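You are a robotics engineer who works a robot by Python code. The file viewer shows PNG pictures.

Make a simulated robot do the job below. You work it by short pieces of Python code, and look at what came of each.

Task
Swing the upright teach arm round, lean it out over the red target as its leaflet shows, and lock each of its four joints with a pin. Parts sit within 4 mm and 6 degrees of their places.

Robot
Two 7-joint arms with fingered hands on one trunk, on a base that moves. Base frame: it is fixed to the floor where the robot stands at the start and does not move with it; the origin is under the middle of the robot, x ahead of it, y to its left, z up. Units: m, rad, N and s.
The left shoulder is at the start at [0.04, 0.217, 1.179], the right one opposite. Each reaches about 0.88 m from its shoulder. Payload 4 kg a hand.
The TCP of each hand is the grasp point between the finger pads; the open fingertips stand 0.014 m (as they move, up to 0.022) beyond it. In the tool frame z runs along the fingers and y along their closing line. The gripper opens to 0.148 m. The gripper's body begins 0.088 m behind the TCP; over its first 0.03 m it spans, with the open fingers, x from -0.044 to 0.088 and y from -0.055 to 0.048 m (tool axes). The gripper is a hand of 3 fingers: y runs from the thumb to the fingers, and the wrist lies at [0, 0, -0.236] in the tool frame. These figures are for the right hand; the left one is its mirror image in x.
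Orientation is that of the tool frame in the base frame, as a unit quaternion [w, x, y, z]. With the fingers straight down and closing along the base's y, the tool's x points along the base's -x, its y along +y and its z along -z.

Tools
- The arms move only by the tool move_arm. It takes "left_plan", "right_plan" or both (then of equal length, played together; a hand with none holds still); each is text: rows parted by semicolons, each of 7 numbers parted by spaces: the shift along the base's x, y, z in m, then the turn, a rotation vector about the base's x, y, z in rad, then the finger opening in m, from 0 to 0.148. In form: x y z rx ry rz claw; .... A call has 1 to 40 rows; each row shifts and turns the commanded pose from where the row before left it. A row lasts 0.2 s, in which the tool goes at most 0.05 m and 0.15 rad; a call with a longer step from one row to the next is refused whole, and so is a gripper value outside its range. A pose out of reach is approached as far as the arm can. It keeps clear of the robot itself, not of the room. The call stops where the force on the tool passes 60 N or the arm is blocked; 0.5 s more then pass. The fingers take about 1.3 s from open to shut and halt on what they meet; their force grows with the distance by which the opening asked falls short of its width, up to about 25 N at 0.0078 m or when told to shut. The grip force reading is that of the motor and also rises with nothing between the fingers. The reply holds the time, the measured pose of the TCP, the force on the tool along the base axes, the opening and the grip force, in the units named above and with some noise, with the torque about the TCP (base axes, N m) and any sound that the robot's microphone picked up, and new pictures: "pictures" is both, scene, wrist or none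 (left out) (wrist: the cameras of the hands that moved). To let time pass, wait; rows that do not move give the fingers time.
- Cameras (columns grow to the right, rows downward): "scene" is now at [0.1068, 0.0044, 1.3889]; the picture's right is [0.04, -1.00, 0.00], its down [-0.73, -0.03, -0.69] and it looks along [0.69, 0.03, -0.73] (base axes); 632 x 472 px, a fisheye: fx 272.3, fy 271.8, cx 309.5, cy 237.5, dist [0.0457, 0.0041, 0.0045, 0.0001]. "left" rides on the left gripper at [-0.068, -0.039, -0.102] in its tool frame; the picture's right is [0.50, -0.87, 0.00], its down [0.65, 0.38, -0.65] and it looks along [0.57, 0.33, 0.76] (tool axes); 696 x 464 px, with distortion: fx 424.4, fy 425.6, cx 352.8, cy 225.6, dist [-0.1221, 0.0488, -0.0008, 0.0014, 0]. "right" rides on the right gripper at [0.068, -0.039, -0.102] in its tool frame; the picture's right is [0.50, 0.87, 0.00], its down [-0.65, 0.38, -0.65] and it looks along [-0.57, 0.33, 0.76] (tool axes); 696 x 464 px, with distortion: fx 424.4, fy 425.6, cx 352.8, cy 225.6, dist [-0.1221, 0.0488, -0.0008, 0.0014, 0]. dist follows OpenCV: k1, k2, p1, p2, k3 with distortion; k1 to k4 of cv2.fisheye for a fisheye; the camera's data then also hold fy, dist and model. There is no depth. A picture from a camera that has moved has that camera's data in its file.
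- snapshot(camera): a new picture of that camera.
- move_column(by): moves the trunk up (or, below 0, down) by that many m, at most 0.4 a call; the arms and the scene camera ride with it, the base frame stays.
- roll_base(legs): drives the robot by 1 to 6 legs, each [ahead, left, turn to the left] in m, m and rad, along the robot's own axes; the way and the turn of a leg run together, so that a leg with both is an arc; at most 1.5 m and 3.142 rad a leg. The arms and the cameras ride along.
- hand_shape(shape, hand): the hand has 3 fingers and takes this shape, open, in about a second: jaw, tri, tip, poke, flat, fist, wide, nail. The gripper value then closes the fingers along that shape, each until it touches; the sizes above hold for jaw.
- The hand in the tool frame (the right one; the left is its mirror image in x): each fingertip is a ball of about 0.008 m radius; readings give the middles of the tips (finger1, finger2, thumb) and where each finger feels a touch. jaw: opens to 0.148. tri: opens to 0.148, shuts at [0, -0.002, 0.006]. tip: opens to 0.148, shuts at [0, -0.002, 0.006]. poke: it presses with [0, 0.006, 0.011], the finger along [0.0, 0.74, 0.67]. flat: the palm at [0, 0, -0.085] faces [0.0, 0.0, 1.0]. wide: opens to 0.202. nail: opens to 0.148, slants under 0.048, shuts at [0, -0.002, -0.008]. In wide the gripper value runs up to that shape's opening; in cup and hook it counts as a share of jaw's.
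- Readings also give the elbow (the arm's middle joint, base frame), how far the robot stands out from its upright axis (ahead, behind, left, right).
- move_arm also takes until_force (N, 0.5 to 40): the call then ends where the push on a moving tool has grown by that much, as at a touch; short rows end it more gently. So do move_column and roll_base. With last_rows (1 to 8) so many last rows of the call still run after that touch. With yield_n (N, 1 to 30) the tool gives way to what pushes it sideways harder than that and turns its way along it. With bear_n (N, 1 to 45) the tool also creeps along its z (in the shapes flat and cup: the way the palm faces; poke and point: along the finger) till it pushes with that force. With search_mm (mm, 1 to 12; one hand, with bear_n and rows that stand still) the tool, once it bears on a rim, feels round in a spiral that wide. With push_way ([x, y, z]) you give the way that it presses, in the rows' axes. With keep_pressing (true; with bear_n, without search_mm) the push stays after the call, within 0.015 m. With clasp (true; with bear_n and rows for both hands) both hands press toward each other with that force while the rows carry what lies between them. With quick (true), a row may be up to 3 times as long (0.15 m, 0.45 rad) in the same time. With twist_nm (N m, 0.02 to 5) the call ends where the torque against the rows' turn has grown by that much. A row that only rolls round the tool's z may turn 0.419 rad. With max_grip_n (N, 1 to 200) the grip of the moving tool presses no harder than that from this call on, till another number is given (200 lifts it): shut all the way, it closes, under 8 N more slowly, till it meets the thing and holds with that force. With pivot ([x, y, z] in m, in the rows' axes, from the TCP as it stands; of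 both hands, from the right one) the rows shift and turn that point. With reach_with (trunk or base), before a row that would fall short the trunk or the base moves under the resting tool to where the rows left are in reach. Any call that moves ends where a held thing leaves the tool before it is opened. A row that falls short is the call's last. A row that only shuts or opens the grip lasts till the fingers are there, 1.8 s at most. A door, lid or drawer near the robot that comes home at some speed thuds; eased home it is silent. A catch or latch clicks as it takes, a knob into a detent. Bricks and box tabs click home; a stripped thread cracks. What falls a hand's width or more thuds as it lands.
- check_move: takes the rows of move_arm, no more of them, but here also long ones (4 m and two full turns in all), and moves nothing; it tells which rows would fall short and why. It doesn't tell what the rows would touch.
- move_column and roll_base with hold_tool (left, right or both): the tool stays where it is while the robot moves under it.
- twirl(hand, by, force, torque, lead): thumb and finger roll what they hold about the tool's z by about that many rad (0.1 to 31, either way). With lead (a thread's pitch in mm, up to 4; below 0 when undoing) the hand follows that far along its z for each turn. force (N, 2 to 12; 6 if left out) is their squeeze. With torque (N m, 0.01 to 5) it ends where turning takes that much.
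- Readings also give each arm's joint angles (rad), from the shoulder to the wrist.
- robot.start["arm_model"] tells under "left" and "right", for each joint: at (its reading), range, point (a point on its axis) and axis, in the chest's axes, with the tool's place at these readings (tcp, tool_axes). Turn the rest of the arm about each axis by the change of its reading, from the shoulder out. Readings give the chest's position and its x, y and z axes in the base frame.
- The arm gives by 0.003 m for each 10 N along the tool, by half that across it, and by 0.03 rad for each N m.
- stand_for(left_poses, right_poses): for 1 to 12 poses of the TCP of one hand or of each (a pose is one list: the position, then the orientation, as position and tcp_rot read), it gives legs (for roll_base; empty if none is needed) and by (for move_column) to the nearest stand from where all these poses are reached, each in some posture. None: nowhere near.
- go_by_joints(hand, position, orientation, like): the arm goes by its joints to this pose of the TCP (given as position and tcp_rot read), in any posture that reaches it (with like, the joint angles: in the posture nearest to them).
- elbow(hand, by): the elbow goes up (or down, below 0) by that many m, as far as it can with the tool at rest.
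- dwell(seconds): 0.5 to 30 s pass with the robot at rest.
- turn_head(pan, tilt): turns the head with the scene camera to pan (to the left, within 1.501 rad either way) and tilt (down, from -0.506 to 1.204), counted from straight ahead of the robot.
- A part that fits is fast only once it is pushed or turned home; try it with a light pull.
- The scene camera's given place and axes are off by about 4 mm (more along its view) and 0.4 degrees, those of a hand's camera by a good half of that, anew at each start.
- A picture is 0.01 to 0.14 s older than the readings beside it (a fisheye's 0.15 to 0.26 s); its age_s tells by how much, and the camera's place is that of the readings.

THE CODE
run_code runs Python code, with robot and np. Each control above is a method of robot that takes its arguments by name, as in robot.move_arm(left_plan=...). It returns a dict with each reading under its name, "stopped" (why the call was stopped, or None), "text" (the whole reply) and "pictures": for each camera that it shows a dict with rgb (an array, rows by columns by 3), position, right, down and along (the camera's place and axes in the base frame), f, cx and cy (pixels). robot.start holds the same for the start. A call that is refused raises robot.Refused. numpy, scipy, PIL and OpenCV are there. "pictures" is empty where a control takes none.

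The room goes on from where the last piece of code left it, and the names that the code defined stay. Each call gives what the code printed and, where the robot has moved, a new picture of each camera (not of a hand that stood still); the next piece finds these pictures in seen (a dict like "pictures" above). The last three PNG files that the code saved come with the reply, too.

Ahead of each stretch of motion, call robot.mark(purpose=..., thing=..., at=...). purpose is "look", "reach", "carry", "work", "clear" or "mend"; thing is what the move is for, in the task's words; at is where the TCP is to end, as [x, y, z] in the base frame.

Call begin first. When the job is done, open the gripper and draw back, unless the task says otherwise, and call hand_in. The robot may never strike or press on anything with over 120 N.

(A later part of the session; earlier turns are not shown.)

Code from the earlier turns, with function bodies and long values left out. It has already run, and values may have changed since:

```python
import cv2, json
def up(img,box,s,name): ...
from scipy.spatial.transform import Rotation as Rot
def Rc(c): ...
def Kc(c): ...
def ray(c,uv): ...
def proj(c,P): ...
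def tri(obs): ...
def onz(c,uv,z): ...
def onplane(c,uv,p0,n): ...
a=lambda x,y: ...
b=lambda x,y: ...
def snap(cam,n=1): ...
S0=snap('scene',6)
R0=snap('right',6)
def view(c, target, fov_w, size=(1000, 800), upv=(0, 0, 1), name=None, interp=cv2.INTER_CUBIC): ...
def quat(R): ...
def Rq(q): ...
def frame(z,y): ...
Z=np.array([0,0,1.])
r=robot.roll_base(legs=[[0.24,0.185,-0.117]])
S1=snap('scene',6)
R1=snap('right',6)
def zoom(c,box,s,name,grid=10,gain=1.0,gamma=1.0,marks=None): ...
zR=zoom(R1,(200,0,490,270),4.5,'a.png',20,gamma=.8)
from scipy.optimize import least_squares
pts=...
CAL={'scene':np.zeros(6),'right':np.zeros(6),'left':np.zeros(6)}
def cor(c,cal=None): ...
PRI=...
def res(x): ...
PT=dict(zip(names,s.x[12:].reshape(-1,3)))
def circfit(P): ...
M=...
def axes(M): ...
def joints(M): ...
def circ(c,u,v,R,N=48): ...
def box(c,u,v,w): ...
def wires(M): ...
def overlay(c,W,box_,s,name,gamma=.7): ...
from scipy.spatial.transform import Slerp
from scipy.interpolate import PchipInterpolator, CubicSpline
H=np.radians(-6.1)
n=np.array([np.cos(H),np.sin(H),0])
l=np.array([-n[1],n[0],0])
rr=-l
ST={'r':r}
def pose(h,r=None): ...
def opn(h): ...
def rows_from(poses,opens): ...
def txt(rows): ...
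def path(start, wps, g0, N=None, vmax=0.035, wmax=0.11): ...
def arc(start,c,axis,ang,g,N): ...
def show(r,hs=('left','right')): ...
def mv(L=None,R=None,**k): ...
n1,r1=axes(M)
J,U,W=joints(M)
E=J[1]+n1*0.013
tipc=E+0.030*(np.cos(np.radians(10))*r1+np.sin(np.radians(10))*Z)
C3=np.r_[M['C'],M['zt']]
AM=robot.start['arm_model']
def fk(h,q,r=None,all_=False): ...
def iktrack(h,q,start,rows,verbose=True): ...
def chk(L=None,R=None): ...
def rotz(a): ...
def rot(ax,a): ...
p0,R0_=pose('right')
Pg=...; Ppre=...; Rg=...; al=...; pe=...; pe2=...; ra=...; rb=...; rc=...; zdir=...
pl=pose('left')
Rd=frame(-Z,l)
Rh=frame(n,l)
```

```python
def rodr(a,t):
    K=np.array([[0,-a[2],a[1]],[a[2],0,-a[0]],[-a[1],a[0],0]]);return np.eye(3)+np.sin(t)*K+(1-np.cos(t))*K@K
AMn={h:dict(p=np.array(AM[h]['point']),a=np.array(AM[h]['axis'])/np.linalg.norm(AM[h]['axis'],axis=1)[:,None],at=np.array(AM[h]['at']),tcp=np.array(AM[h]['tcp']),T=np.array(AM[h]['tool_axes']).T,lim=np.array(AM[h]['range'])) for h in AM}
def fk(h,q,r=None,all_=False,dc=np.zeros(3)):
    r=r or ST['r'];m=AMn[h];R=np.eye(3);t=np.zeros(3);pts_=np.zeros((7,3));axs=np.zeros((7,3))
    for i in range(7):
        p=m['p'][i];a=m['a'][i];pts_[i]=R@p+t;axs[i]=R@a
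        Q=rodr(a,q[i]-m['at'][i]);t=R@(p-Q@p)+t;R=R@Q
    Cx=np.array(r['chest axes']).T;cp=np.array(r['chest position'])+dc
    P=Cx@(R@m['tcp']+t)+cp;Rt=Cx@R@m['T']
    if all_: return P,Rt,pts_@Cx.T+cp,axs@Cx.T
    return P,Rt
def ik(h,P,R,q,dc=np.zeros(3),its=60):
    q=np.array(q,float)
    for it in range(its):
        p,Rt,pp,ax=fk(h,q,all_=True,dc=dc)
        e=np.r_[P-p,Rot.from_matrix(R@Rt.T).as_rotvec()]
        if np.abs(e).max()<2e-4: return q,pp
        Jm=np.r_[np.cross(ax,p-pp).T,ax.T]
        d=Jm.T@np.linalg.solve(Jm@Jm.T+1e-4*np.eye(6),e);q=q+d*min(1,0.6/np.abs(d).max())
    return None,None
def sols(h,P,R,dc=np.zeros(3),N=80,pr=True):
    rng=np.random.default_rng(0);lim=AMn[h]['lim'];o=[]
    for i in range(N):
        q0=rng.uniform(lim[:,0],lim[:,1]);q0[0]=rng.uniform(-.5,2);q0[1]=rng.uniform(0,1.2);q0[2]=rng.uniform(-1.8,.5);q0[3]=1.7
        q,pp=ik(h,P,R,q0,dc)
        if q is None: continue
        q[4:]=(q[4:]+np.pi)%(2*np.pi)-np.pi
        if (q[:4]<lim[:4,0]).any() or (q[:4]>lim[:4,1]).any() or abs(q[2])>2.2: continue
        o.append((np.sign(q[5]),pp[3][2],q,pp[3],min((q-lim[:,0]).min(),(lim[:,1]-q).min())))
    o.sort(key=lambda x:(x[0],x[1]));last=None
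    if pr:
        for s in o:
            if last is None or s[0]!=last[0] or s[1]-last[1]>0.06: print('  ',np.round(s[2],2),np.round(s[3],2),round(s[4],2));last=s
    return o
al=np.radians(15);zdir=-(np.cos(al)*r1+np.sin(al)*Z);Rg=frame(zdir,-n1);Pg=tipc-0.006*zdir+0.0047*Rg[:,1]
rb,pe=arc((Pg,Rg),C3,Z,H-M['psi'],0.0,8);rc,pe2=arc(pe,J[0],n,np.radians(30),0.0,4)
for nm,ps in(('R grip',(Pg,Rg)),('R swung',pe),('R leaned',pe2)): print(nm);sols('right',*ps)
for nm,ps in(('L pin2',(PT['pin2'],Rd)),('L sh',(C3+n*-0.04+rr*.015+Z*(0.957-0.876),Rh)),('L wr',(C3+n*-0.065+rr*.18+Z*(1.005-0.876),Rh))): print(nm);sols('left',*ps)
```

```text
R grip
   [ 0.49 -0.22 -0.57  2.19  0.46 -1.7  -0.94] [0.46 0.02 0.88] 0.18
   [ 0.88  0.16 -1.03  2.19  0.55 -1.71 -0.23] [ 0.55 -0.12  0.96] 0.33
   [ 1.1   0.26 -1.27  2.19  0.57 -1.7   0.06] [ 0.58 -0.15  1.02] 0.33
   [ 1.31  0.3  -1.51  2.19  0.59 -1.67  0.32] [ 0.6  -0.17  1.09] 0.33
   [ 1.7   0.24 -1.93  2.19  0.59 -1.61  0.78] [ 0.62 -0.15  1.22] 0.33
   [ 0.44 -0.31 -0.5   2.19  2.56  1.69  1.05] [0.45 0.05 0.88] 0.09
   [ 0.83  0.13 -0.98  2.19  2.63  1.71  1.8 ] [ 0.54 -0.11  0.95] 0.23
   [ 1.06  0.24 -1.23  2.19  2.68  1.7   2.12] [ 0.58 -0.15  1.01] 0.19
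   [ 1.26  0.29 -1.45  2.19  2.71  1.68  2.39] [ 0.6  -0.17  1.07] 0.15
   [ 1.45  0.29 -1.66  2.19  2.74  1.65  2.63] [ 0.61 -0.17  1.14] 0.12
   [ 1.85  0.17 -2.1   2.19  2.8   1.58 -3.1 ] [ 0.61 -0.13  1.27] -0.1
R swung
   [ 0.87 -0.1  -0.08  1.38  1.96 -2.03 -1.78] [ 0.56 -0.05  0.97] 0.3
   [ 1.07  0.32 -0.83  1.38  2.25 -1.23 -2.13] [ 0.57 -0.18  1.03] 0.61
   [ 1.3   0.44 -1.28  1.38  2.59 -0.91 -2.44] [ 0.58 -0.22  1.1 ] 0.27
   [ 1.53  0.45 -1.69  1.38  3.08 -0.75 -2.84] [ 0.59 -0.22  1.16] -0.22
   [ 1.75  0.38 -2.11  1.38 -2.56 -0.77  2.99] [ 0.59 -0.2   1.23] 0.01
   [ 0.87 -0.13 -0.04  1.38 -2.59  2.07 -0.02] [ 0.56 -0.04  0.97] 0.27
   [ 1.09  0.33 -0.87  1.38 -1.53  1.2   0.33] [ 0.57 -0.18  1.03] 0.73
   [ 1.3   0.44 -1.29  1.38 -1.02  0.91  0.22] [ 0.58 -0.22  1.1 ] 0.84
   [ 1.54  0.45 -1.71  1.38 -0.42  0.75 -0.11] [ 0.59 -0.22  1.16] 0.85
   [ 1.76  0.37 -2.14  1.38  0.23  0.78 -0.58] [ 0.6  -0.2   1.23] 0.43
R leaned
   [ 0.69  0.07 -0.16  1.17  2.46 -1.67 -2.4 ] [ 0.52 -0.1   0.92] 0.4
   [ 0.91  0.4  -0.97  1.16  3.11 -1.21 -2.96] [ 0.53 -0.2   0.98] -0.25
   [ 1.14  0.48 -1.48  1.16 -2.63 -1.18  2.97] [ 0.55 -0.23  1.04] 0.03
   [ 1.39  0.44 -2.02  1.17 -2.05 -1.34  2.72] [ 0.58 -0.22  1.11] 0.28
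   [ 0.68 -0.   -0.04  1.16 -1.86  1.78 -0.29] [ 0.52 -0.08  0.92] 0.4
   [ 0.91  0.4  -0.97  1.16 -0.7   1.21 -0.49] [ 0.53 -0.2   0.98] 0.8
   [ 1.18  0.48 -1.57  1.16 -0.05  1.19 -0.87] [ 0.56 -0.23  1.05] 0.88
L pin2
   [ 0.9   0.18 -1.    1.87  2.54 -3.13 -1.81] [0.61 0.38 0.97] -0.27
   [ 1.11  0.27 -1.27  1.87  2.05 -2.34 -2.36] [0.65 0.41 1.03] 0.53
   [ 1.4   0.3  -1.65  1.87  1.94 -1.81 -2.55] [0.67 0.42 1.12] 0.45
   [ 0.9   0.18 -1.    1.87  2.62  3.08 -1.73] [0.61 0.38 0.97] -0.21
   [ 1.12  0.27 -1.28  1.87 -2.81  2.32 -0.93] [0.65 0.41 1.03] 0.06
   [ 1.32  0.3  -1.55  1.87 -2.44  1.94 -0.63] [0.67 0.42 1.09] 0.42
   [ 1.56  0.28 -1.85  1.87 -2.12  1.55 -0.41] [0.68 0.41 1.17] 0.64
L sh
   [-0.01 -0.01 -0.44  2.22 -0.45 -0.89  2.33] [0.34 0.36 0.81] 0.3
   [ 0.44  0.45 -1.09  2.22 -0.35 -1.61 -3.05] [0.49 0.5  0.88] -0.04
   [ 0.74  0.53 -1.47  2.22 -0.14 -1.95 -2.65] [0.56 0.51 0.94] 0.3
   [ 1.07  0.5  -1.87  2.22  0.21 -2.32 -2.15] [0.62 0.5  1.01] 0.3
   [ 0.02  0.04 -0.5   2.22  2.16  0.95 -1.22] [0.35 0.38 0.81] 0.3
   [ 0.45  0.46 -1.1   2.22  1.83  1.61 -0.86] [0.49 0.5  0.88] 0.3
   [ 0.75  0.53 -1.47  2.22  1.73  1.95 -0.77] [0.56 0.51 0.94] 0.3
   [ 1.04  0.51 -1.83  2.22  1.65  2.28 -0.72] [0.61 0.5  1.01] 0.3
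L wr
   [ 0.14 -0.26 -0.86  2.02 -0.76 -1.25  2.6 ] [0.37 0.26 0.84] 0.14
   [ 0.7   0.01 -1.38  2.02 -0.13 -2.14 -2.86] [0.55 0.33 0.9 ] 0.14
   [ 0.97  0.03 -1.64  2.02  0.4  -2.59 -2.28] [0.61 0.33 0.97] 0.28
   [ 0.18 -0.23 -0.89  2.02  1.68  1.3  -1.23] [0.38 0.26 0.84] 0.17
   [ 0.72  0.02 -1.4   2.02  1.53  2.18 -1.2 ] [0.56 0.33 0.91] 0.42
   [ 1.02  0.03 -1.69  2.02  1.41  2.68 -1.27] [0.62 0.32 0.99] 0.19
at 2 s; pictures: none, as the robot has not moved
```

```python
Rg=frame(n1,-r1);Pg=E-0.006*n1;Ppre=Pg-0.07*n1
pl=pose('left')
ra=path(pl,[(Ppre,Rg,0.11),(Pg,Rg,0.11)],0.148,vmax=0.05,wmax=0.2)
rb,pe=arc((Pg,Rg),C3,Z,H-M['psi'],0.0,8)
Pp=PT['pin1']+np.array([0,0.15,0.1])
rc=path(pe,[(pe[0]-0.06*n,pe[1],.11),(Pp,Rd,.04)],.11,vmax=0.06,wmax=0.25)
rd=path((Pp,Rd),[(C3+n*-0.04+Z*(0.957-0.876),Rh,0)],0,vmax=0.06,wmax=0.25)
print(len(ra),len(rb),len(rc),len(rd))
print(chk(L=ra));print(chk(L=ra+rb));print(chk(L=ra+rb+rc+rd))
o=iktrack('left',ST['r']['left_joint angles'],pl,ra+rb+rc+rd)
for nm,ps in(('pre',(Ppre,Rg)),('grip',(Pg,Rg)),('swung',pe)): print(nm);sols('left',*ps)
```

```text
13 8 9 8
every row is in reach
every row is in reach
left hand would fall short: row 23, 24, 25, 26, 27, 28, 29, 30, 31, 32, 33, 34, 35 (row 23: joint 4 at its end (1 is at the shoulder); short by 0.004 m and 0.0 rad; another posture of the arm reaches the last pose; with reach_with the robot looks for a place from which the rows are in reach)
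[ 1.89  0.93 -1.36  2.11 -2.01  2.23 -1.16] [0.57 0.62 1.26] 
[ 1.82  0.99 -1.3   2.18 -2.02  2.11 -1.16] [0.56 0.64 1.24] 
[ 1.74  1.07 -1.24  2.25 -2.03  1.95 -1.16] [0.55 0.66 1.22] 
[ 1.62  1.15 -1.18  2.32 -2.04  1.73 -1.17] [0.53 0.68 1.2 ] 
[ 1.48  1.24 -1.13  2.36 -2.04  1.46 -1.19] [0.5  0.7  1.18] 
[ 1.34  1.31 -1.11  2.36 -2.02  1.14 -1.23] [0.48 0.71 1.17] 
[ 1.2   1.35 -1.12  2.33 -1.98  0.8  -1.3 ] [0.46 0.71 1.15] 
[ 1.09  1.34 -1.14  2.25 -1.84  0.49 -1.47] [0.46 0.71 1.14] 
[ 0.97  1.29 -1.12  2.15 -1.37  0.28 -2.01] [0.47 0.71 1.12] 
[ 0.68  1.15 -0.79  2.02 -0.97  0.37 -2.64] [0.48 0.69 1.06] 
[ 0.59  1.01 -0.66  1.92 -0.92  0.5  -2.87] [0.49 0.66 1.02] 
[ 0.7   0.95 -0.77  1.9  -0.98  0.44 -2.78] [0.51 0.64 1.02] 
[ 0.78  0.9  -0.87  1.87 -1.04  0.38 -2.7 ] [0.53 0.63 1.02] 
[ 0.88  0.95 -1.05  1.95 -1.1   0.13 -2.48] [0.54 0.64 1.04] 
[ 1.25  1.01 -1.59  2.05 -0.85 -0.34 -2.39] [0.56 0.65 1.11] 
[ 1.34  0.98 -1.74  2.15 -0.5  -0.67 -2.54] [0.57 0.64 1.12] 
[ 1.33  0.92 -1.76  2.24 -0.25 -1.01 -2.61] [0.58 0.62 1.12] 
[ 1.28  0.83 -1.71  2.29 -0.06 -1.35 -2.62] [0.6 0.6 1.1] 
[ 1.21  0.74 -1.63  2.31  0.09 -1.65 -2.6 ] [0.61 0.57 1.08] 
[ 1.14  0.65 -1.55  2.3   0.19 -1.89 -2.58] [0.62 0.54 1.05] 
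[ 1.08  0.58 -1.48  2.28  0.25 -2.05 -2.57] [0.62 0.52 1.03] 
[ 1.    0.56 -1.46  2.4   0.26 -2.2  -2.58] [0.61 0.52 1.01] 
[ 0.92  0.53 -1.35  2.52  0.41 -2.36 -2.61] [0.6  0.51 0.98] LIM
[ 0.74  0.38 -0.96  2.63  0.9  -2.71 -2.67] [0.58 0.46 0.94] LIM
[ 0.45 -0.36 -0.22  2.67  1.31 -3.37 -3.16] [0.47 0.22 0.89] LIM
[ 0.65 -0.82  0.23  2.63  1.1  -3.54 -3.67] [0.46 0.1  0.99] LIM
[ 0.91 -0.91  0.56  2.53  0.9  -3.61 -3.85] [0.48 0.08 1.05] LIM
[ 1.06 -0.88  0.76  2.41  0.74 -3.64 -3.92] [0.51 0.09 1.08] LIM
[ 1.13 -0.83  0.89  2.28  0.64 -3.65 -3.94] [0.53 0.1  1.08] LIM
[ 1.15 -0.78  0.97  2.17  0.57 -3.66 -3.94] [0.55 0.11 1.08] LIM
[ 1.08 -0.8   0.88  2.26  0.69 -3.64 -3.93] [0.53 0.11 1.07] LIM
[ 0.93 -0.81  0.73  2.36  0.86 -3.6  -3.88] [0.51 0.1  1.04] LIM
[ 0.68 -0.75  0.48  2.47  1.11 -3.53 -3.74] [0.48 0.12 0.98] LIM
[ 0.38 -0.35  0.    2.53  1.44 -3.39 -3.22] [0.45 0.24 0.87] LIM
[ 0.26  0.03 -0.34  2.53  2.11 -4.05 -2.14] [0.44 0.37 0.83] LIM
[ 0.11  0.03 -0.39  2.45  2.3  -4.65 -1.78] [0.38 0.37 0.82] LIM
[ 0.03  0.04 -0.42  2.34  2.31 -5.09 -1.5 ] [0.35 0.38 0.82] LIM
[-0.01  0.02 -0.42  2.23  2.26 -5.39 -1.29] [0.34 0.37 0.81] LIM
pre
   [ 0.47  0.1   0.45  1.93  2.08 -1.96  1.46] [0.51 0.41 0.87] 0.5
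   [ 0.38  0.76 -0.21  1.93  2.13 -0.88  0.96] [0.47 0.61 0.94] 0.59
   [ 0.54  1.   -0.59  1.93  2.44 -0.54  0.58] [0.48 0.66 1.01] 0.43
   [ 0.87  1.14 -1.08  1.93  3.09 -0.38 -0.08] [0.5  0.68 1.08] -0.23
   [ 0.41  0.24  0.31  1.93 -2.13  1.7  -2.82] [0.49 0.45 0.87] 0.18
   [ 0.38  0.72 -0.16  1.93 -1.53  0.93 -2.64] [0.47 0.6  0.93] 0.37
   [ 0.49  0.95 -0.49  1.93 -1.12  0.61 -2.76] [0.48 0.65 0.99] 0.24
   [ 0.75  1.11 -0.92  1.93 -0.49  0.41  3.09] [0.49 0.68 1.06] -0.08
   [ 1.19  1.18 -1.51  1.93  0.3   0.41  2.36] [0.51 0.68 1.12] 0.59
grip
   [ 0.47  0.22  0.1   1.87  1.86 -1.47  1.27] [0.51 0.44 0.88] 0.62
   [ 0.54  0.66 -0.39  1.87  1.94 -0.78  1.04] [0.52 0.57 0.94] 0.64
   [ 0.72  0.86 -0.76  1.87  2.18 -0.44  0.75] [0.53 0.62 1.  ] 0.64
   [ 1.01  0.98 -1.21  1.87  2.99 -0.24 -0.05] [0.55 0.64 1.07] -0.12
   [ 0.48  0.13  0.2   1.87 -2.25  1.62 -2.8 ] [0.51 0.41 0.87] 0.2
   [ 0.55  0.68 -0.43  1.87 -1.58  0.75 -2.51] [0.52 0.58 0.95] 0.49
   [ 0.76  0.88 -0.83  1.87 -1.1   0.4  -2.66] [0.53 0.62 1.01] 0.34
   [ 1.07  0.99 -1.29  1.87 -0.05  0.24  2.77] [0.55 0.64 1.08] 0.23
   [ 1.41  0.99 -1.78  1.87  0.85  0.37  1.89] [0.57 0.64 1.14] 0.64
swung
   [ 0.27 -0.08 -0.34  2.28 -0.09 -1.22  2.15] [0.43 0.33 0.84] 0.23
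   [ 0.57  0.38 -0.84  2.28 -0.04 -1.64  2.96] [0.53 0.47 0.9 ] 0.04
   [ 0.82  0.52 -1.16  2.28  0.09 -1.86 -2.93] [0.58 0.51 0.96] 0.08
   [ 1.09  0.58 -1.5   2.28  0.25 -2.06 -2.56] [0.62 0.52 1.03] 0.23
   [ 1.34  0.57 -1.8   2.28  0.43 -2.21 -2.22] [0.65 0.51 1.1 ] 0.23
   [ 0.27 -0.06 -0.35  2.28  2.38  1.23 -1.64] [0.44 0.33 0.84] 0.23
   [ 0.59  0.39 -0.86  2.28  2.11  1.65 -1.14] [0.54 0.47 0.9 ] 0.23
   [ 0.88  0.54 -1.23  2.28  2.04  1.9  -0.93] [0.59 0.51 0.98] 0.23
   [ 1.22  0.58 -1.65  2.28  2.01  2.14 -0.73] [0.64 0.52 1.07] 0.23
   [ 1.64  0.45 -2.18  2.28  2.05  2.38 -0.4 ] [0.67 0.47 1.19] 0.23
at 2 s; pictures: scene
```

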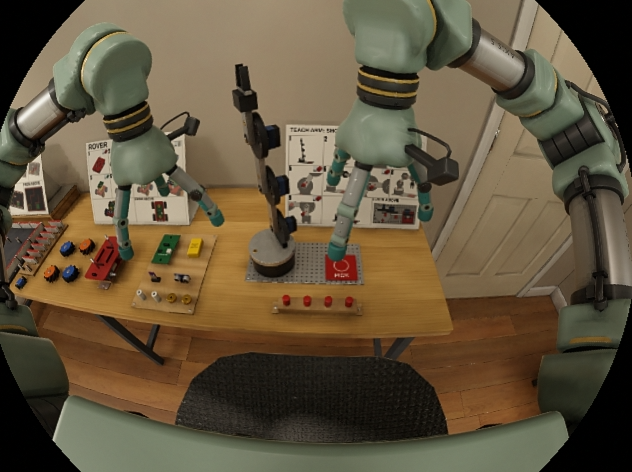

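```python
def pad(a,N):
    return a+[[0,0,0,0,0,0,a[-1][6]]]*(N-len(a))
phi=np.radians(16)
Rb=frame(-Z*np.cos(phi)+n*np.sin(phi),l)
Pb=PT['pin4']+Z*0.09-n*0.01
ra=path(pose('left'),[(Ppre,Rg,0.125)],0.148,N=19)
rR=path(pose('right'),[(Pb,Rb,0.12)],0.148,N=19)
print(np.abs(np.array(ra)[:,:6]).max(0),chk(L=ra,R=rR))
robot.mark(purpose="reach",thing="teach arm's elbow disc (left hand) and first pin (right hand)",at=list(map(float,Ppre)))
r=mv(L=ra,R=rR)
S2=snap('scene',6);R2=snap('right',4);L2=snap('left',4)
for c,nm in((S2,'scene'),(R2,'right'),(L2,'left')):c['cam']=nm
view(cor(S2),(1.0,-0.02,0.95),0.5,(1300,900),name='a.png')
```

```text
[0.0085 0.0052 0.0047 0.0631 0.0841 0.0528] every row is in reach
t 7.2 stopped None
left p [0.7946, 0.2784, 1.053] q [0.589, 0.389, 0.591, -0.391] F [-0.7, 0.3, 1.3] T [0.0, 0.02, 0.04] open 0.1253 grip 0.0
   tips [[-0.0612, 0.0355, 0.0064], [0.0604, 0.0348, 0.0056], [-0.0005, -0.0697, 0.0053]] j [0.546, 1.019, -0.6, 1.958, -0.972, 0.506, -2.817] elb [0.4804, 0.6677, 1.0172]
right p [0.6479, 0.0482, 0.9458] q [0.136, 0.054, 0.989, -0.01] F [0.2, 0.4, 0.5] T [0.01, 0.0, 0.02] open 0.1204 grip 0.1
   tips [[0.0593, 0.0334, 0.0066], [-0.0585, 0.0339, 0.0057], [-0.0003, -0.068, 0.0063]] j [1.541, 0.463, -1.553, 2.288, -2.541, 2.042, 2.688] elb [0.5895, -0.227, 1.1708]
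  > left joints allow a turn about the tool's z of: [0.349, -6.283]
  > right joints allow a turn about the tool's z of: [0.524, -6.283]
  > chest position: [0.2582, 0.1711, 1.1779]
at 7 s; pictures: scene, right, left, a.png
```

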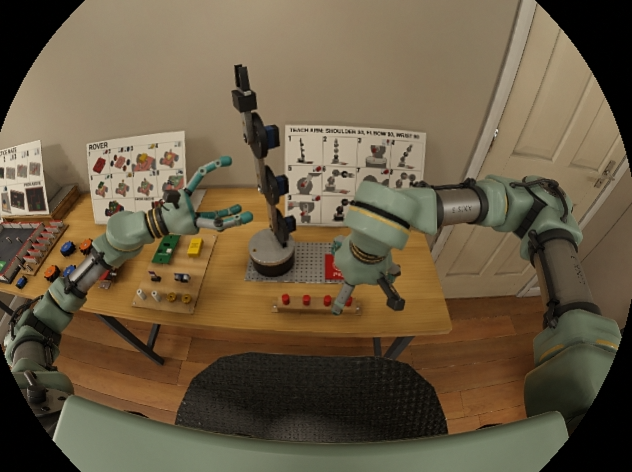

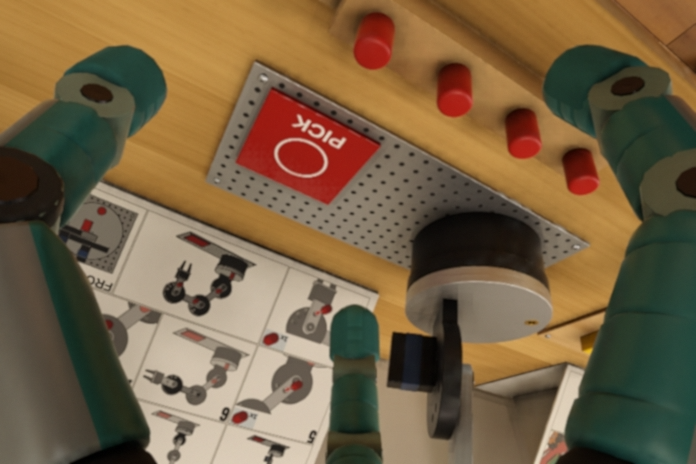

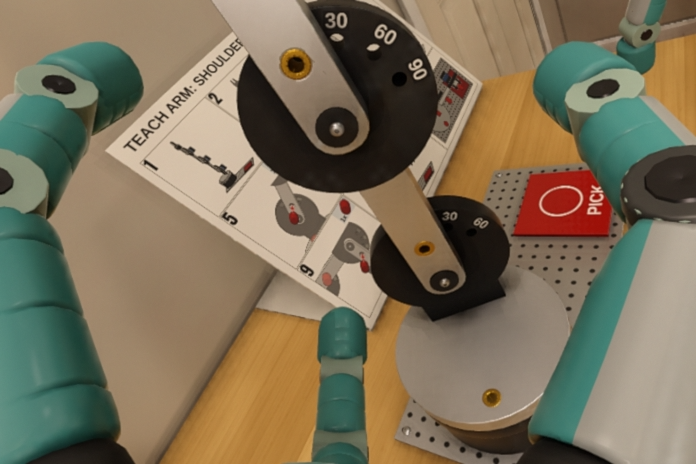

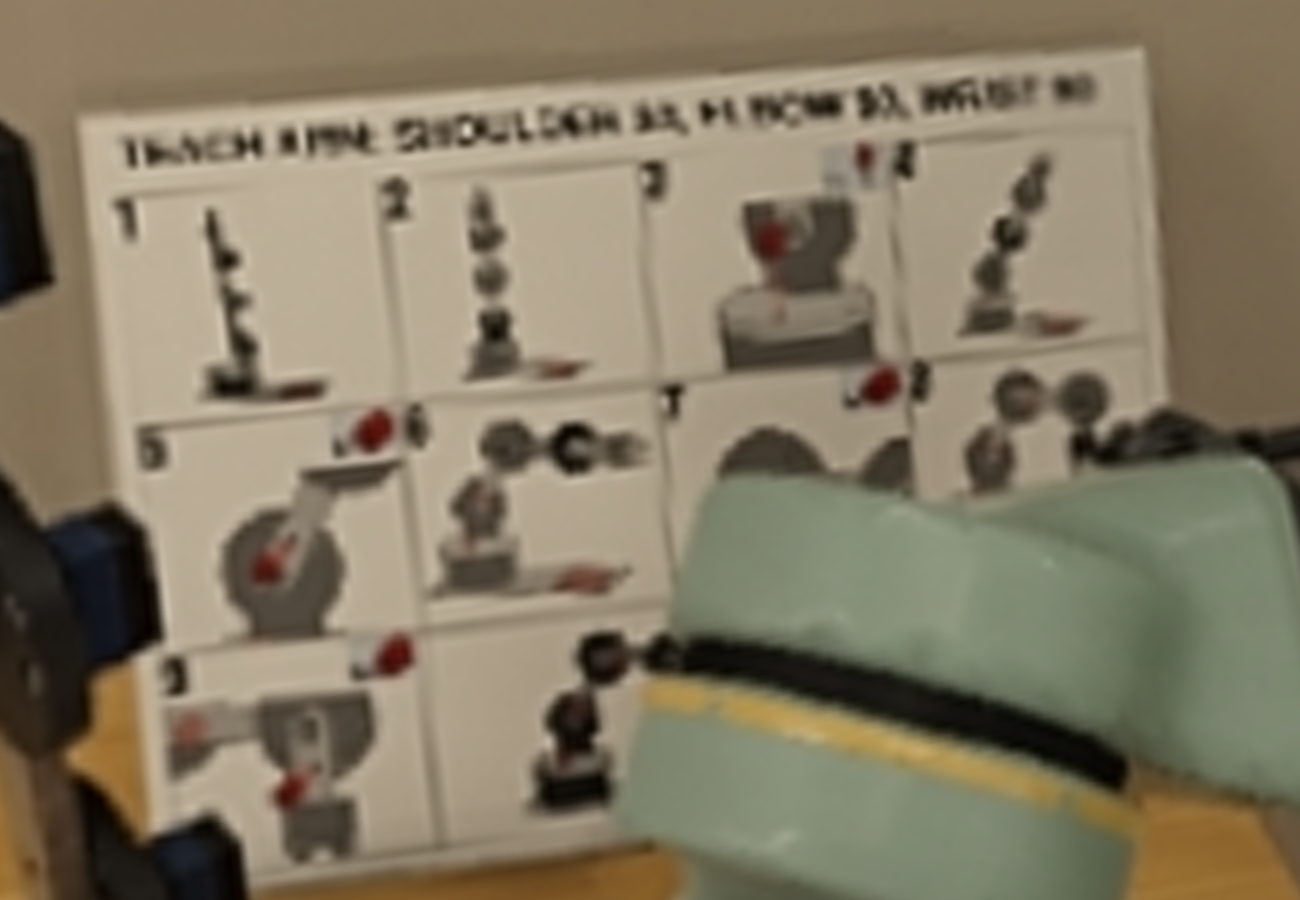

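```python
zL=zoom(L2,(220,0,530,320),4,'a.png',20,gamma=.75)
zL2=zoom(L2,(380,150,630,464),4,'b.png',20,gamma=.8)
zR3=zoom(R2,(200,0,610,345),3.4,'c.png',20,gamma=.8)
cR1=cor(R1)
for u in [(247,284),(85,671),(1207,788),(296,302),(344,327),(229,321),(209,367),(1175,764),(679,946),(121,699)]:
    P=onz(cR1,zR(*u),0.8081)-PT['pFR'];print(u,round(P@n,4),round(P@l,4))
```

```text
(247, 284) 0.0087 0.0092
(85, 671) 0.13 0.0094
(1207, 788) 0.009 0.2999
(296, 302) 0.0071 0.0213
(344, 327) 0.0073 0.0339
(229, 321) 0.0193 0.0088
(209, 367) 0.0325 0.0087
(1175, 764) 0.0072 0.2868
(679, 946) 0.1335 0.1979
(121, 699) 0.1337 0.0211
at 7 s; pictures: a.png, b.png, c.png
```

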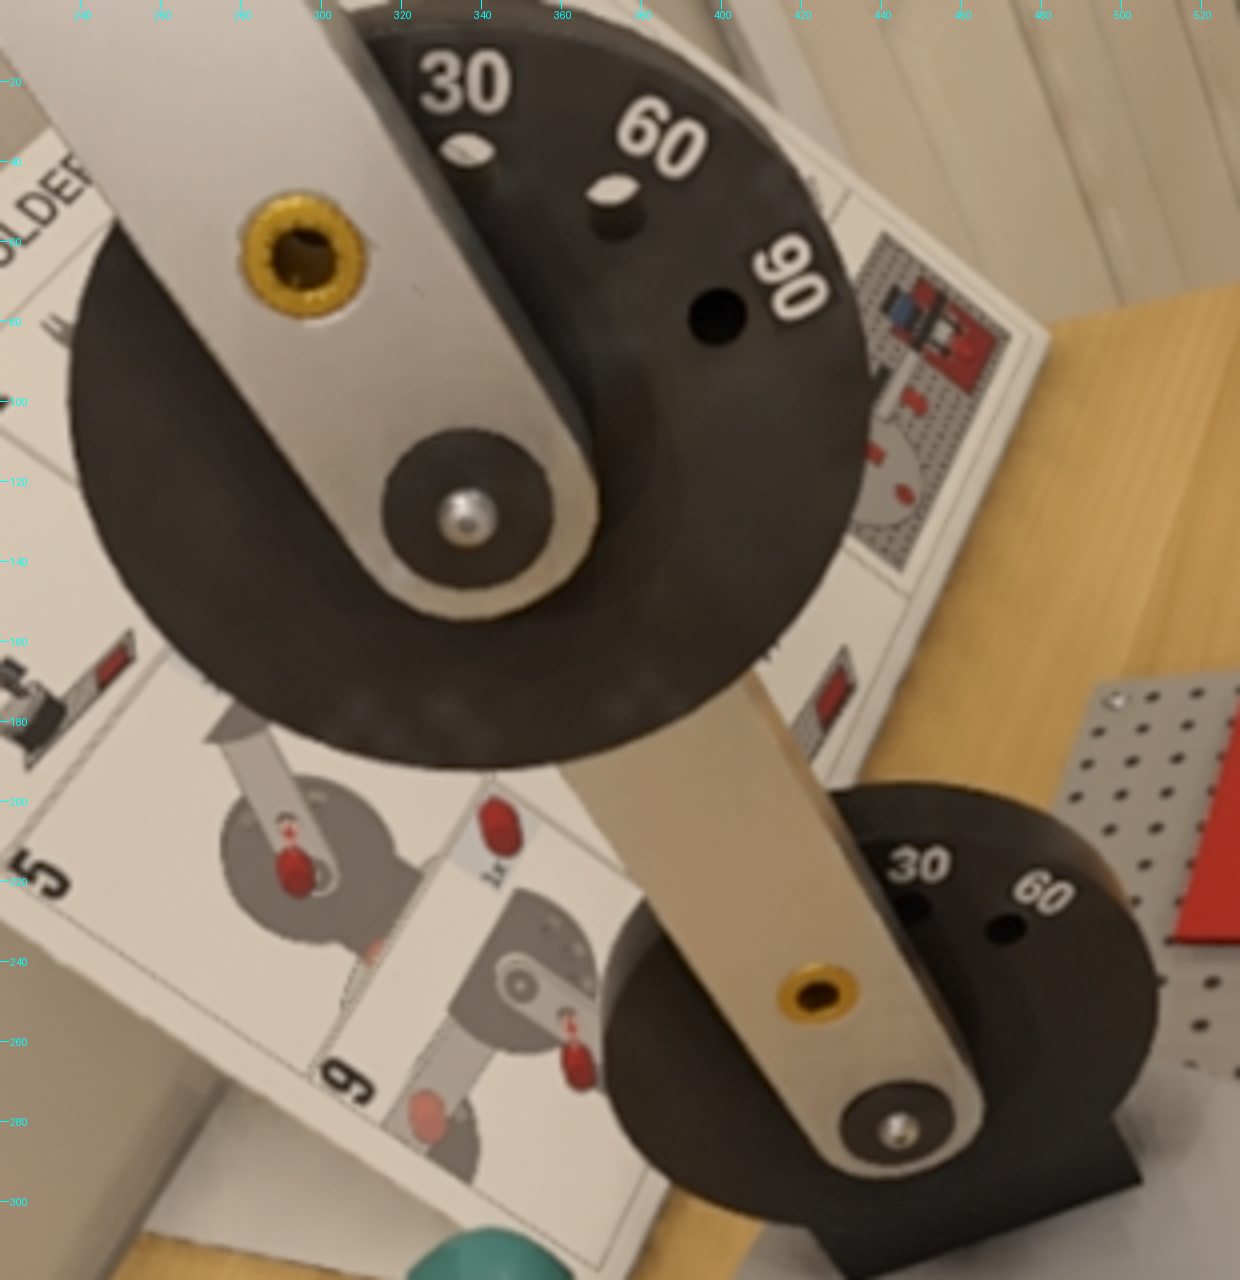

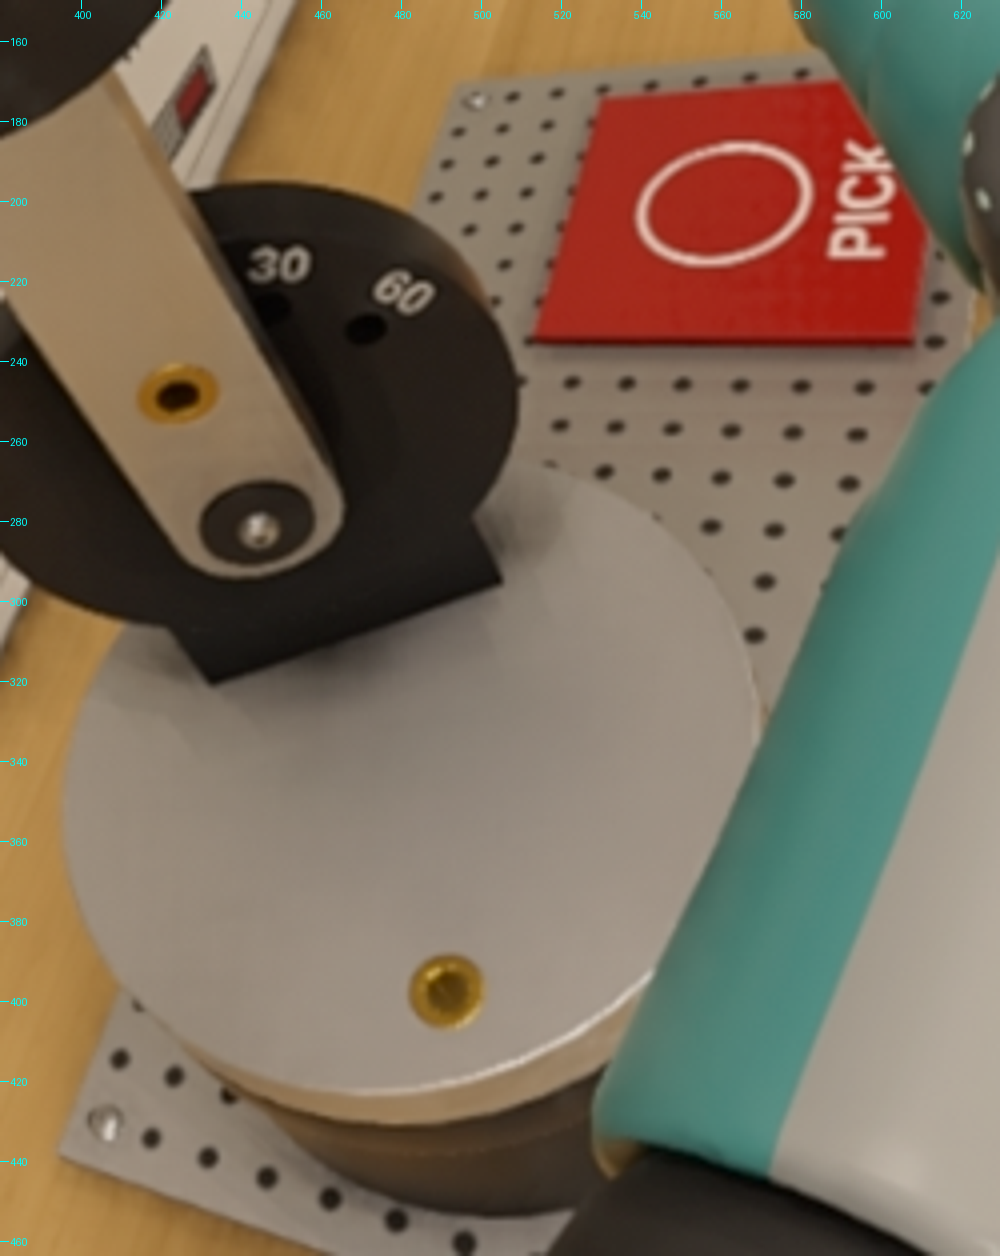

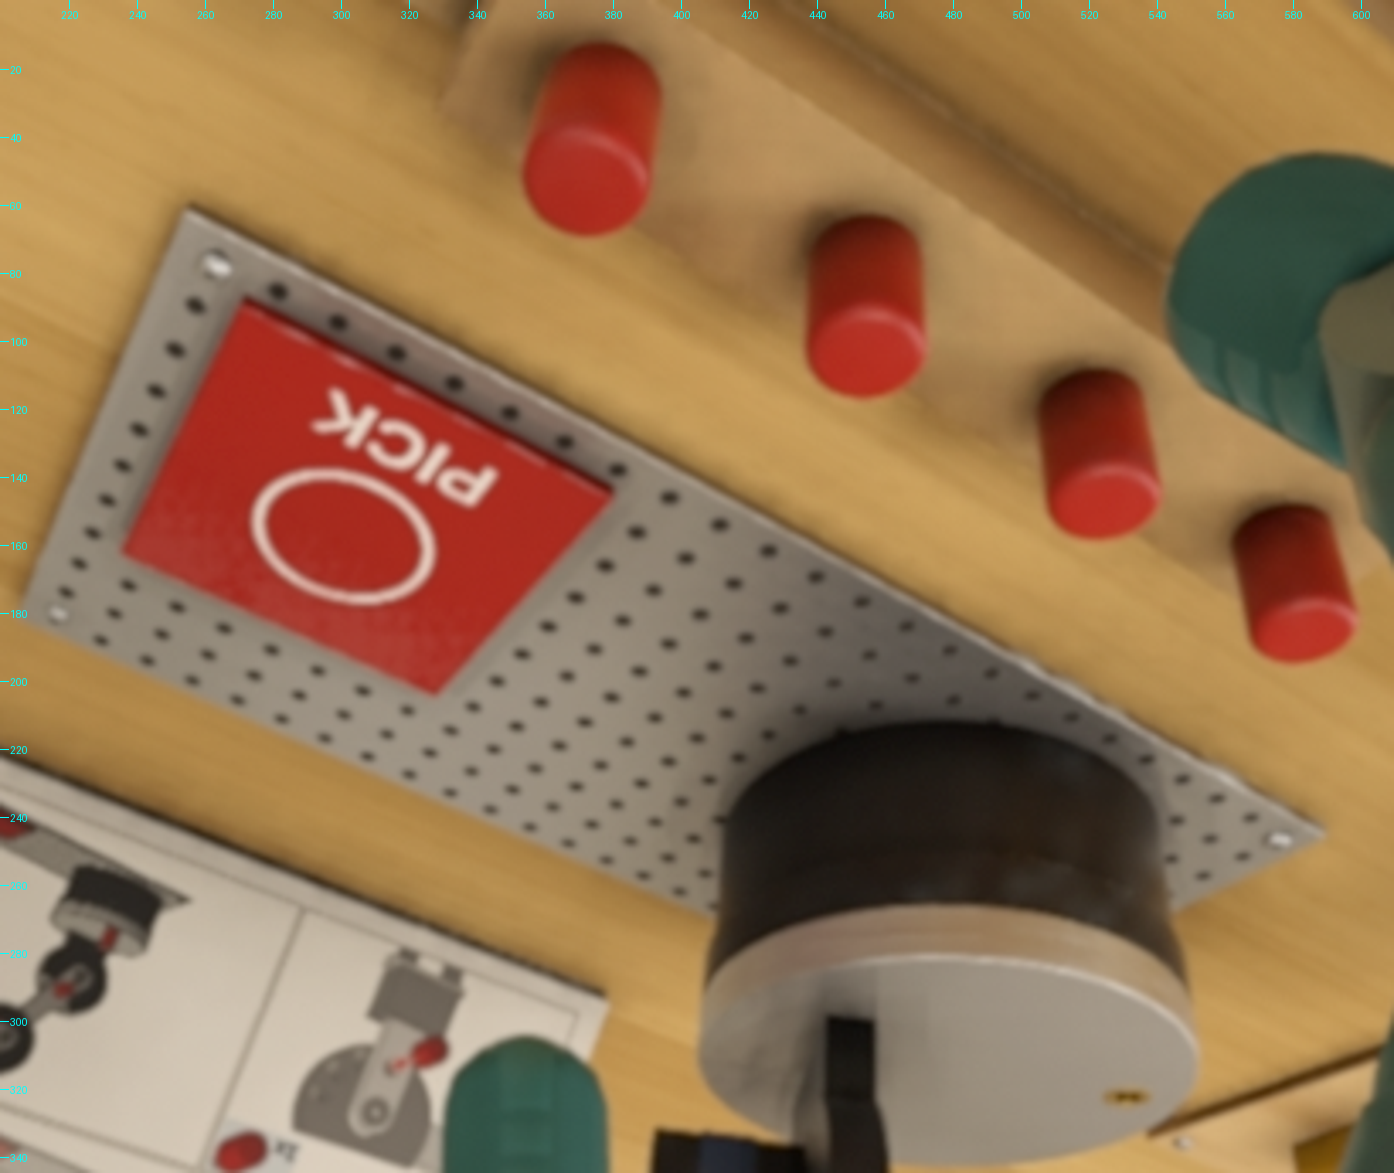

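```python
from scipy import ndimage as ndi
def blobs(c,sig=1.3,th=6):
    g=cv2.cvtColor(c['rgb'],cv2.COLOR_RGB2GRAY).astype(float)
    d=ndi.gaussian_filter(g,sig*2.2)-ndi.gaussian_filter(g,sig)
    mx=(d==ndi.maximum_filter(d,5))&(d>th);o=[]
    for y,x in zip(*np.nonzero(mx)):
        if 2<y<g.shape[0]-3 and 2<x<g.shape[1]-3:
            dx=(d[y,x+1]-d[y,x-1])/2;dy=(d[y+1,x]-d[y-1,x])/2
            Hs=np.array([[d[y,x+1]-2*d[y,x]+d[y,x-1],(d[y+1,x+1]-d[y+1,x-1]-d[y-1,x+1]+d[y-1,x-1])/4],[0,d[y+1,x]-2*d[y,x]+d[y-1,x]]]);Hs[1,0]=Hs[0,1]
            ev=np.linalg.eigvalsh(-Hs)
            if ev[0]<0.15*ev[1]: continue
            s=-np.linalg.solve(Hs,[dx,dy])
            # surroundings must be plain grey plate
            ring=np.array([c['rgb'][int(np.clip(y+4*np.sin(t),0,g.shape[0]-1)),int(np.clip(x+5*np.cos(t),0,g.shape[1]-1))] for t in np.linspace(0,6.28,12)]).astype(float)
            if np.abs(s).max()<1 and (ring[:,2]/ring[:,0].clip(1)).min()>0.62 and ring[:,1].min()>0.6*ring[:,1].max(): o.append((x+s[0],y+s[1]))
    return np.array(o)
PL=np.r_[(PT['pFR']+0.0071*n+0.0087*l),H,0.01263,0.01263]
IJ=np.array([(i,j) for i in range(11) for j in range(24) if not(i in(0,10) and j in(0,23))])
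def gridP(PL,ij):
    a=np.array([np.cos(PL[3]),np.sin(PL[3]),0]);b=np.array([-a[1],a[0],0]);return PL[:3]+ij[:,:1]*PL[4]*a+ij[:,1:]*PL[5]*b
def match(c,tol=3.0,sig=1.3):
    B=blobs(c,sig);
    if len(B)==0: return IJ[:0],np.zeros((0,2))
    uv=proj(cor(c),gridP(PL,IJ));D=np.linalg.norm(uv[:,None]-B[None],axis=2)
    j=D.argmin(1);ok=D.min(1)<tol*1.6
    if ok.sum()<6: return IJ[:0],np.zeros((0,2))
    off=np.median(B[j[ok]]-uv[ok],axis=0)
    D=np.linalg.norm((uv+off)[:,None]-B[None],axis=2);j=D.argmin(1);ok=D.min(1)<tol
    Hm,inl=cv2.findHomography(IJ[ok].astype(float),cv2.undistortPoints(B[j[ok]].reshape(-1,1,2),Kc(c),np.array(c['dist']),P=Kc(c)),cv2.RANSAC,0.6)
    inl=inl.ravel()>0
    print('match',ok.sum(),inl.sum(),'off',off)
    return IJ[ok][inl],B[j[ok]][inl]
VIEWS={'S0':S0,'S1':S1,'R0':R0,'R1':R1,'R2':R2,'L2':L2,'S2':S2}
GR={k:match(VIEWS[k],t,s) for k,t,s in(('R0',1.5,1.0),('R1',2.5,1.3),('R2',2.5,1.3),('L2',4,1.5))}
vn={id(v):k for k,v in VIEWS.items()}
OBS=[(k,vn[id(c)],np.array(uv)) for k in pts for c,uv in pts[k]]
for k,u in dict(pin4=(586,181),pin3=(866,352),pin2=(1104,502),pin1=(1303,630),hole=(1126,1097),tgt=(343,536),tFR=(244,296),tFL=(616,491),tBR=(120,552),tBL=(437,696),pFL=(1327,832),pFR=(189,205)).items(): OBS.append((k,'R2',np.array(zR3(*u))))
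for k,u in dict(hole=(447,991),tgt=(724,204),tBR=(600,98),tBL=(533,340),pBR=(456,86)).items(): OBS.append((k,'L2',np.array(zL2(*u))))
def BA(verbose=True):
    global PL
    names=sorted(set(o[0] for o in OBS));vs=list(VIEWS);cams=['scene','right','left']
    byv={v:(np.array([names.index(o[0]) for o in OBS if o[1]==v],int),np.array([o[2] for o in OBS if o[1]==v])) for v in vs}
    for k in names:
        if k not in PT: PT[k]=tri([(cor(VIEWS[o[1]]),o[2]) for o in OBS if o[0]==k])[0]
    def un(x):
        cal={c:x[6*i:6*i+6] for i,c in enumerate(cams)};pl=x[18:24];dv=x[24:24+6*len(vs)].reshape(-1,6);P=x[24+6*len(vs):].reshape(-1,3);return cal,pl,dv,P
    def res(x):
        cal,pl,dv,P=un(x);o=[cal[c]/PRI[c] for c in cams]+[(dv/np.array([.0003]*3+[.0012]*3)).ravel()]
        for i,v in enumerate(vs):
            c=VIEWS[v];cc=cor(c,{c['cam']:cal[c['cam']]+dv[i]})
            if len(byv[v][0]): o.append(((proj(cc,P[byv[v][0]])-byv[v][1])/0.5).ravel())
            if v in GR and len(GR[v][0]): o.append(((proj(cc,gridP(pl,GR[v][0]))-GR[v][1])/0.4).ravel())
        for grp in(('tFL','tFR','tBR','tBL','tgt'),('pin1','pin2','pin3','pin4')):
            zz=P[[names.index(k) for k in grp],2];o.append((zz-zz.mean())/.0003)
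        o.append((P[[names.index(k) for k in('pFL','pFR','pBR')],2]-pl[2])/.0005)
        return np.concatenate(o)
    x0=np.r_[np.concatenate([CAL[c] for c in cams]),PL,np.zeros(6*len(vs)),np.concatenate([PT[k] for k in names])]
    s=least_squares(res,x0,x_scale=0.001,loss='soft_l1',f_scale=2,max_nfev=15);cal,PL,dv,P=un(s.x)
    CAL.update({k:v.copy() for k,v in cal.items()});PT.update(dict(zip(names,P)))
    for i,v in enumerate(vs): VIEWS[v]['dv']=dv[i]
    if verbose:
        print('rms',np.std(s.fun),'plate',PL,np.degrees(PL[3]),PL[4:]*1000)
        for c in cams: print(c,CAL[c])
        for i,v in enumerate(vs): print(v,dv[i]*1000)
        for k in names: print(k,PT[k])
        print(np.sqrt(np.diag(np.linalg.inv(s.jac.T@s.jac)))[:24]*1000)
def corv(c): return cor(c,{c['cam']:CAL[c['cam']]+c.get('dv',0)})
BA()
```

```text
match 48 48 off [-0.4415  0.4139]
match 96 96 off [-0.153   0.1088]
match 99 99 off [-2.0883 -0.7687]
match 37 32 off [4.7796 2.1427]
rms 2.107274721118651 plate [ 0.7322 -0.002   0.809  -0.1078  0.0127  0.0127] -6.173862286141021 [12.6844 12.6673]
scene [ 0.0004  0.0021 -0.0004 -0.0042  0.0041 -0.0008]
right [ 0.0013  0.0027 -0.0029  0.0007  0.0004 -0.0031]
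left [-0.0012 -0.0013  0.0053  0.0021 -0.0015  0.0002]
S0 [ 0.0548  0.0472 -0.0186 -0.4308  0.69    0.056 ]
S1 [-0.0466 -0.0255 -0.0148  0.3038 -0.6483 -0.2059]
R0 [-0.0464 -0.1115  0.032   1.0657  0.1317 -0.1386]
R1 [-0.1217 -0.0325  0.2145  0.1003 -1.0009 -0.3035]
R2 [ 0.1275  0.1281 -0.1635 -0.7189  0.7589  0.1616]
L2 [-0.0216 -0.0173 -0.6627  0.6776 -0.4436  0.072 ]
S2 [ 0.  0. -0.  0. -0. -0.]
hole [0.8016 0.2609 0.8758]
pBR [ 0.8649 -0.0244  0.8076]
pFL [0.7569 0.2961 0.8089]
pFR [ 0.7237 -0.0095  0.8089]
pin1 [0.6725 0.1874 0.8559]
pin2 [0.6675 0.1403 0.8559]
pin3 [0.6623 0.093  0.8558]
pin4 [0.657  0.0455 0.8558]
tBL [0.8306 0.079  0.8112]
tBR [ 0.8211 -0.0039  0.8112]
tFL [0.745  0.0877 0.8113]
tFR [0.7365 0.0053 0.8112]
tgt [0.7885 0.0413 0.8113]
[2.21   2.334  2.6735 3.0742 2.9104 2.7458 1.5616 1.6923 1.7795 1.2291 1.4575 1.4773 1.525  1.6252 2.0778 2.3215 2.4245 2.4771 1.6036 1.6152 1.8973
 1.8421 0.0356 0.0326]
at 7 s; pictures: none, as the robot has not moved
```

```python
def resid():
    for v in VIEWS:
        c=corv(VIEWS[v])
        print(v,{o[0]:tuple(np.round(proj(c,PT[o[0]])-o[2],1).tolist()) for o in OBS if o[1]==v and np.abs(proj(c,PT[o[0]])-o[2]).max()>0.7})
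        if v in GR and len(GR[v][0]):
            e=proj(c,gridP(PL,GR[v][0]))-GR[v][1];print('  grid',e.mean(0),e.std(0))
resid()
zoom(L2,(380,150,630,464),4,'b.png',20,gamma=.8,marks=proj(corv(L2),gridP(PL,IJ)))
```

```text
S0 {}
S1 {}
R0 {'pBR': (0.0, 0.8)}
  grid [ 0.0411 -0.0197] [0.073  0.0913]
R1 {'tgt': (-0.2, 0.8), 'hole': (-1.1, 0.4), 'tBR': (-0.2, 0.7), 'tBL': (0.3, 0.8), 'pBR': (-0.0, 0.8)}
  grid [ 0.0065 -0.0155] [0.0721 0.0821]
R2 {'hole': (-1.2, 0.9)}
  grid [ 0.0105 -0.0117] [0.0781 0.0838]
L2 {'hole': (18.5, 1.5), 'tgt': (11.6, 0.7), 'tBR': (11.1, 0.3), 'tBL': (10.9, 0.6), 'pBR': (9.7, -0.7)}
  grid [-0.1015 -0.0455] [0.1464 0.1014]
S2 {}
at 7 s; pictures: b.png
```

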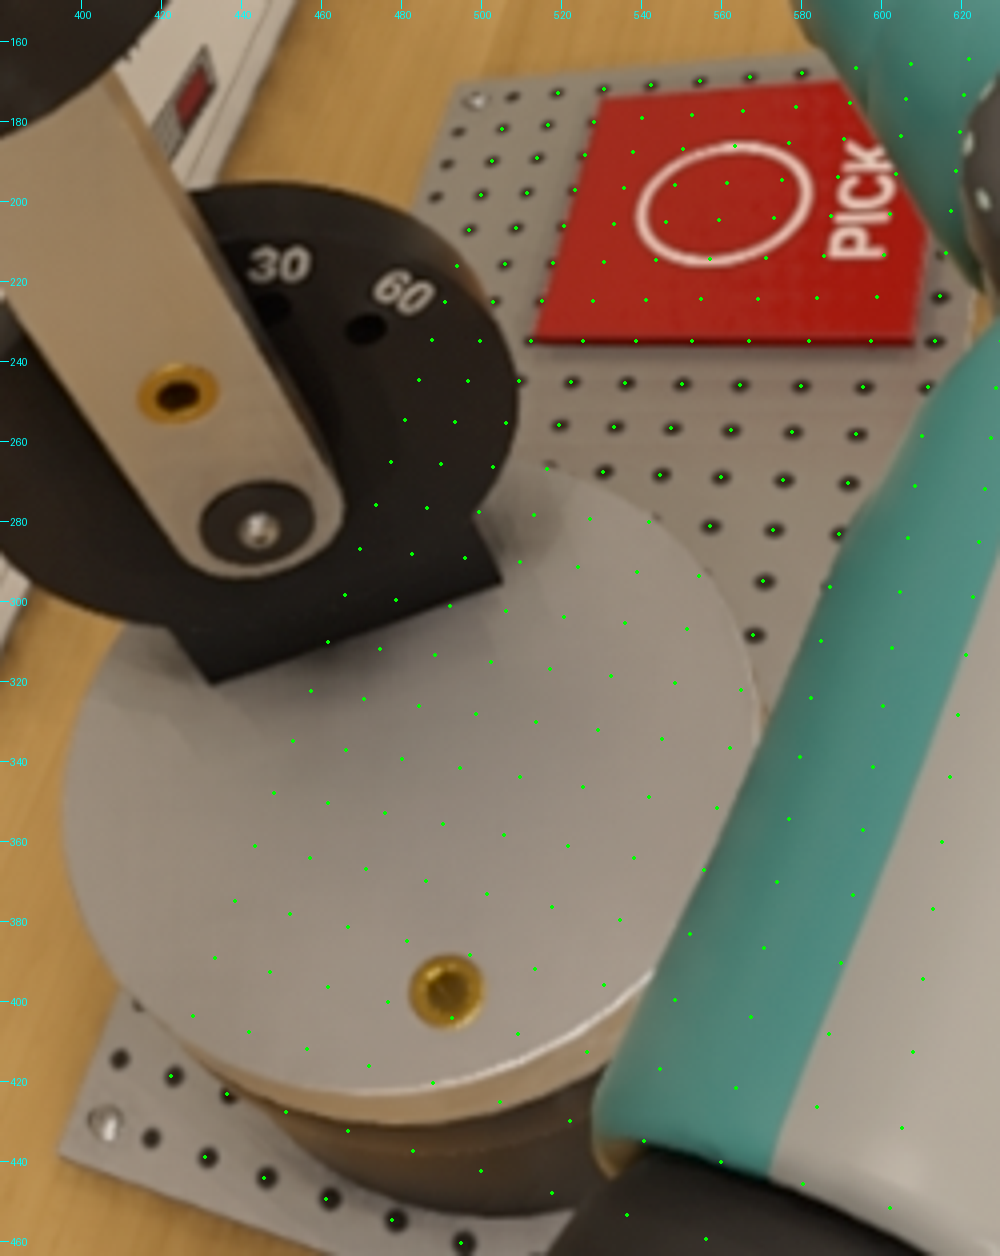

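```python
GR['L2']=(GR['L2'][0]-np.array([1,0]),GR['L2'][1])
BA();resid()
GR['L2']=match(corv(L2),2,1.5);BA(False);resid()
```

```text
rms 0.3049513541861601 plate [ 0.7362 -0.0016  0.8076 -0.1098  0.0127  0.0127] -6.2923892022559285 [12.699  12.6722]
scene [ 0.0002  0.0004  0.0012 -0.0039  0.0037 -0.0005]
right [ 0.0008  0.0037  0.0009 -0.0003 -0.0017 -0.002 ]
left [ 0.0026 -0.001  -0.0006  0.0005  0.0036  0.0012]
S0 [ 0.0699  0.0532 -0.0063 -0.7065  1.1309  0.045 ]
S1 [-0.0679 -0.0491  0.0109  0.4762 -0.879  -0.0747]
R0 [-0.0252 -0.0563  0.0297  0.7328  0.2462 -0.1404]
R1 [-0.1125  0.0712  0.0031 -0.8284 -1.1009 -0.1321]
R2 [ 0.1592  0.0456 -0.0233  0.0446  0.5071 -0.0378]
L2 [ 0.051  -0.0233 -0.0062  0.0722  0.5022  0.1848]
S2 [ 0. -0.  0.  0.  0. -0.]
hole [0.806  0.2626 0.8732]
pBR [ 0.8673 -0.0244  0.8069]
pFL [0.7616 0.2966 0.8073]
pFR [ 0.7277 -0.0092  0.8073]
pin1 [0.6767 0.1878 0.8545]
pin2 [0.6716 0.1407 0.8545]
pin3 [0.6663 0.0934 0.8545]
pin4 [0.6609 0.046  0.8545]
tBL [0.8328 0.0791 0.8109]
tBR [ 0.8235 -0.0036  0.811 ]
tFL [0.7484 0.0878 0.811 ]
tFR [0.7396 0.0057 0.8109]
tgt [0.7907 0.0415 0.8111]
[2.1979 2.2383 2.5411 3.0006 2.8968 2.6856 1.4478 1.8217 1.6469 1.2033 1.4572 1.444  1.6723 1.5697 1.7698 2.0729 2.572  2.4619 1.5499 1.5742 1.933
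 1.8156 0.0356 0.0323]
S0 {}
S1 {}
R0 {}
  grid [ 0.0147 -0.0163] [0.0724 0.0872]
R1 {'tFR': (-0.0, -0.7), 'tBL': (0.8, -0.0)}
  grid [-0.003   0.0108] [0.0653 0.0811]
R2 {}
  grid [-0.0027 -0.0057] [0.0701 0.0841]
L2 {}
  grid [0.002  0.0096] [0.1169 0.0667]
S2 {}
match 39 37 off [-0.0073 -0.0128]
S0 {}
S1 {}
R0 {}
  grid [ 0.0149 -0.0159] [0.073  0.0872]
R1 {'tFR': (-0.0, -0.7), 'tBL': (0.8, -0.0)}
  grid [-0.003   0.0111] [0.0651 0.0809]
R2 {}
  grid [-0.0029 -0.0056] [0.0711 0.0842]
L2 {}
  grid [0.0025 0.0092] [0.1182 0.0679]
S2 {}
at 7 s; pictures: none, as the robot has not moved
```

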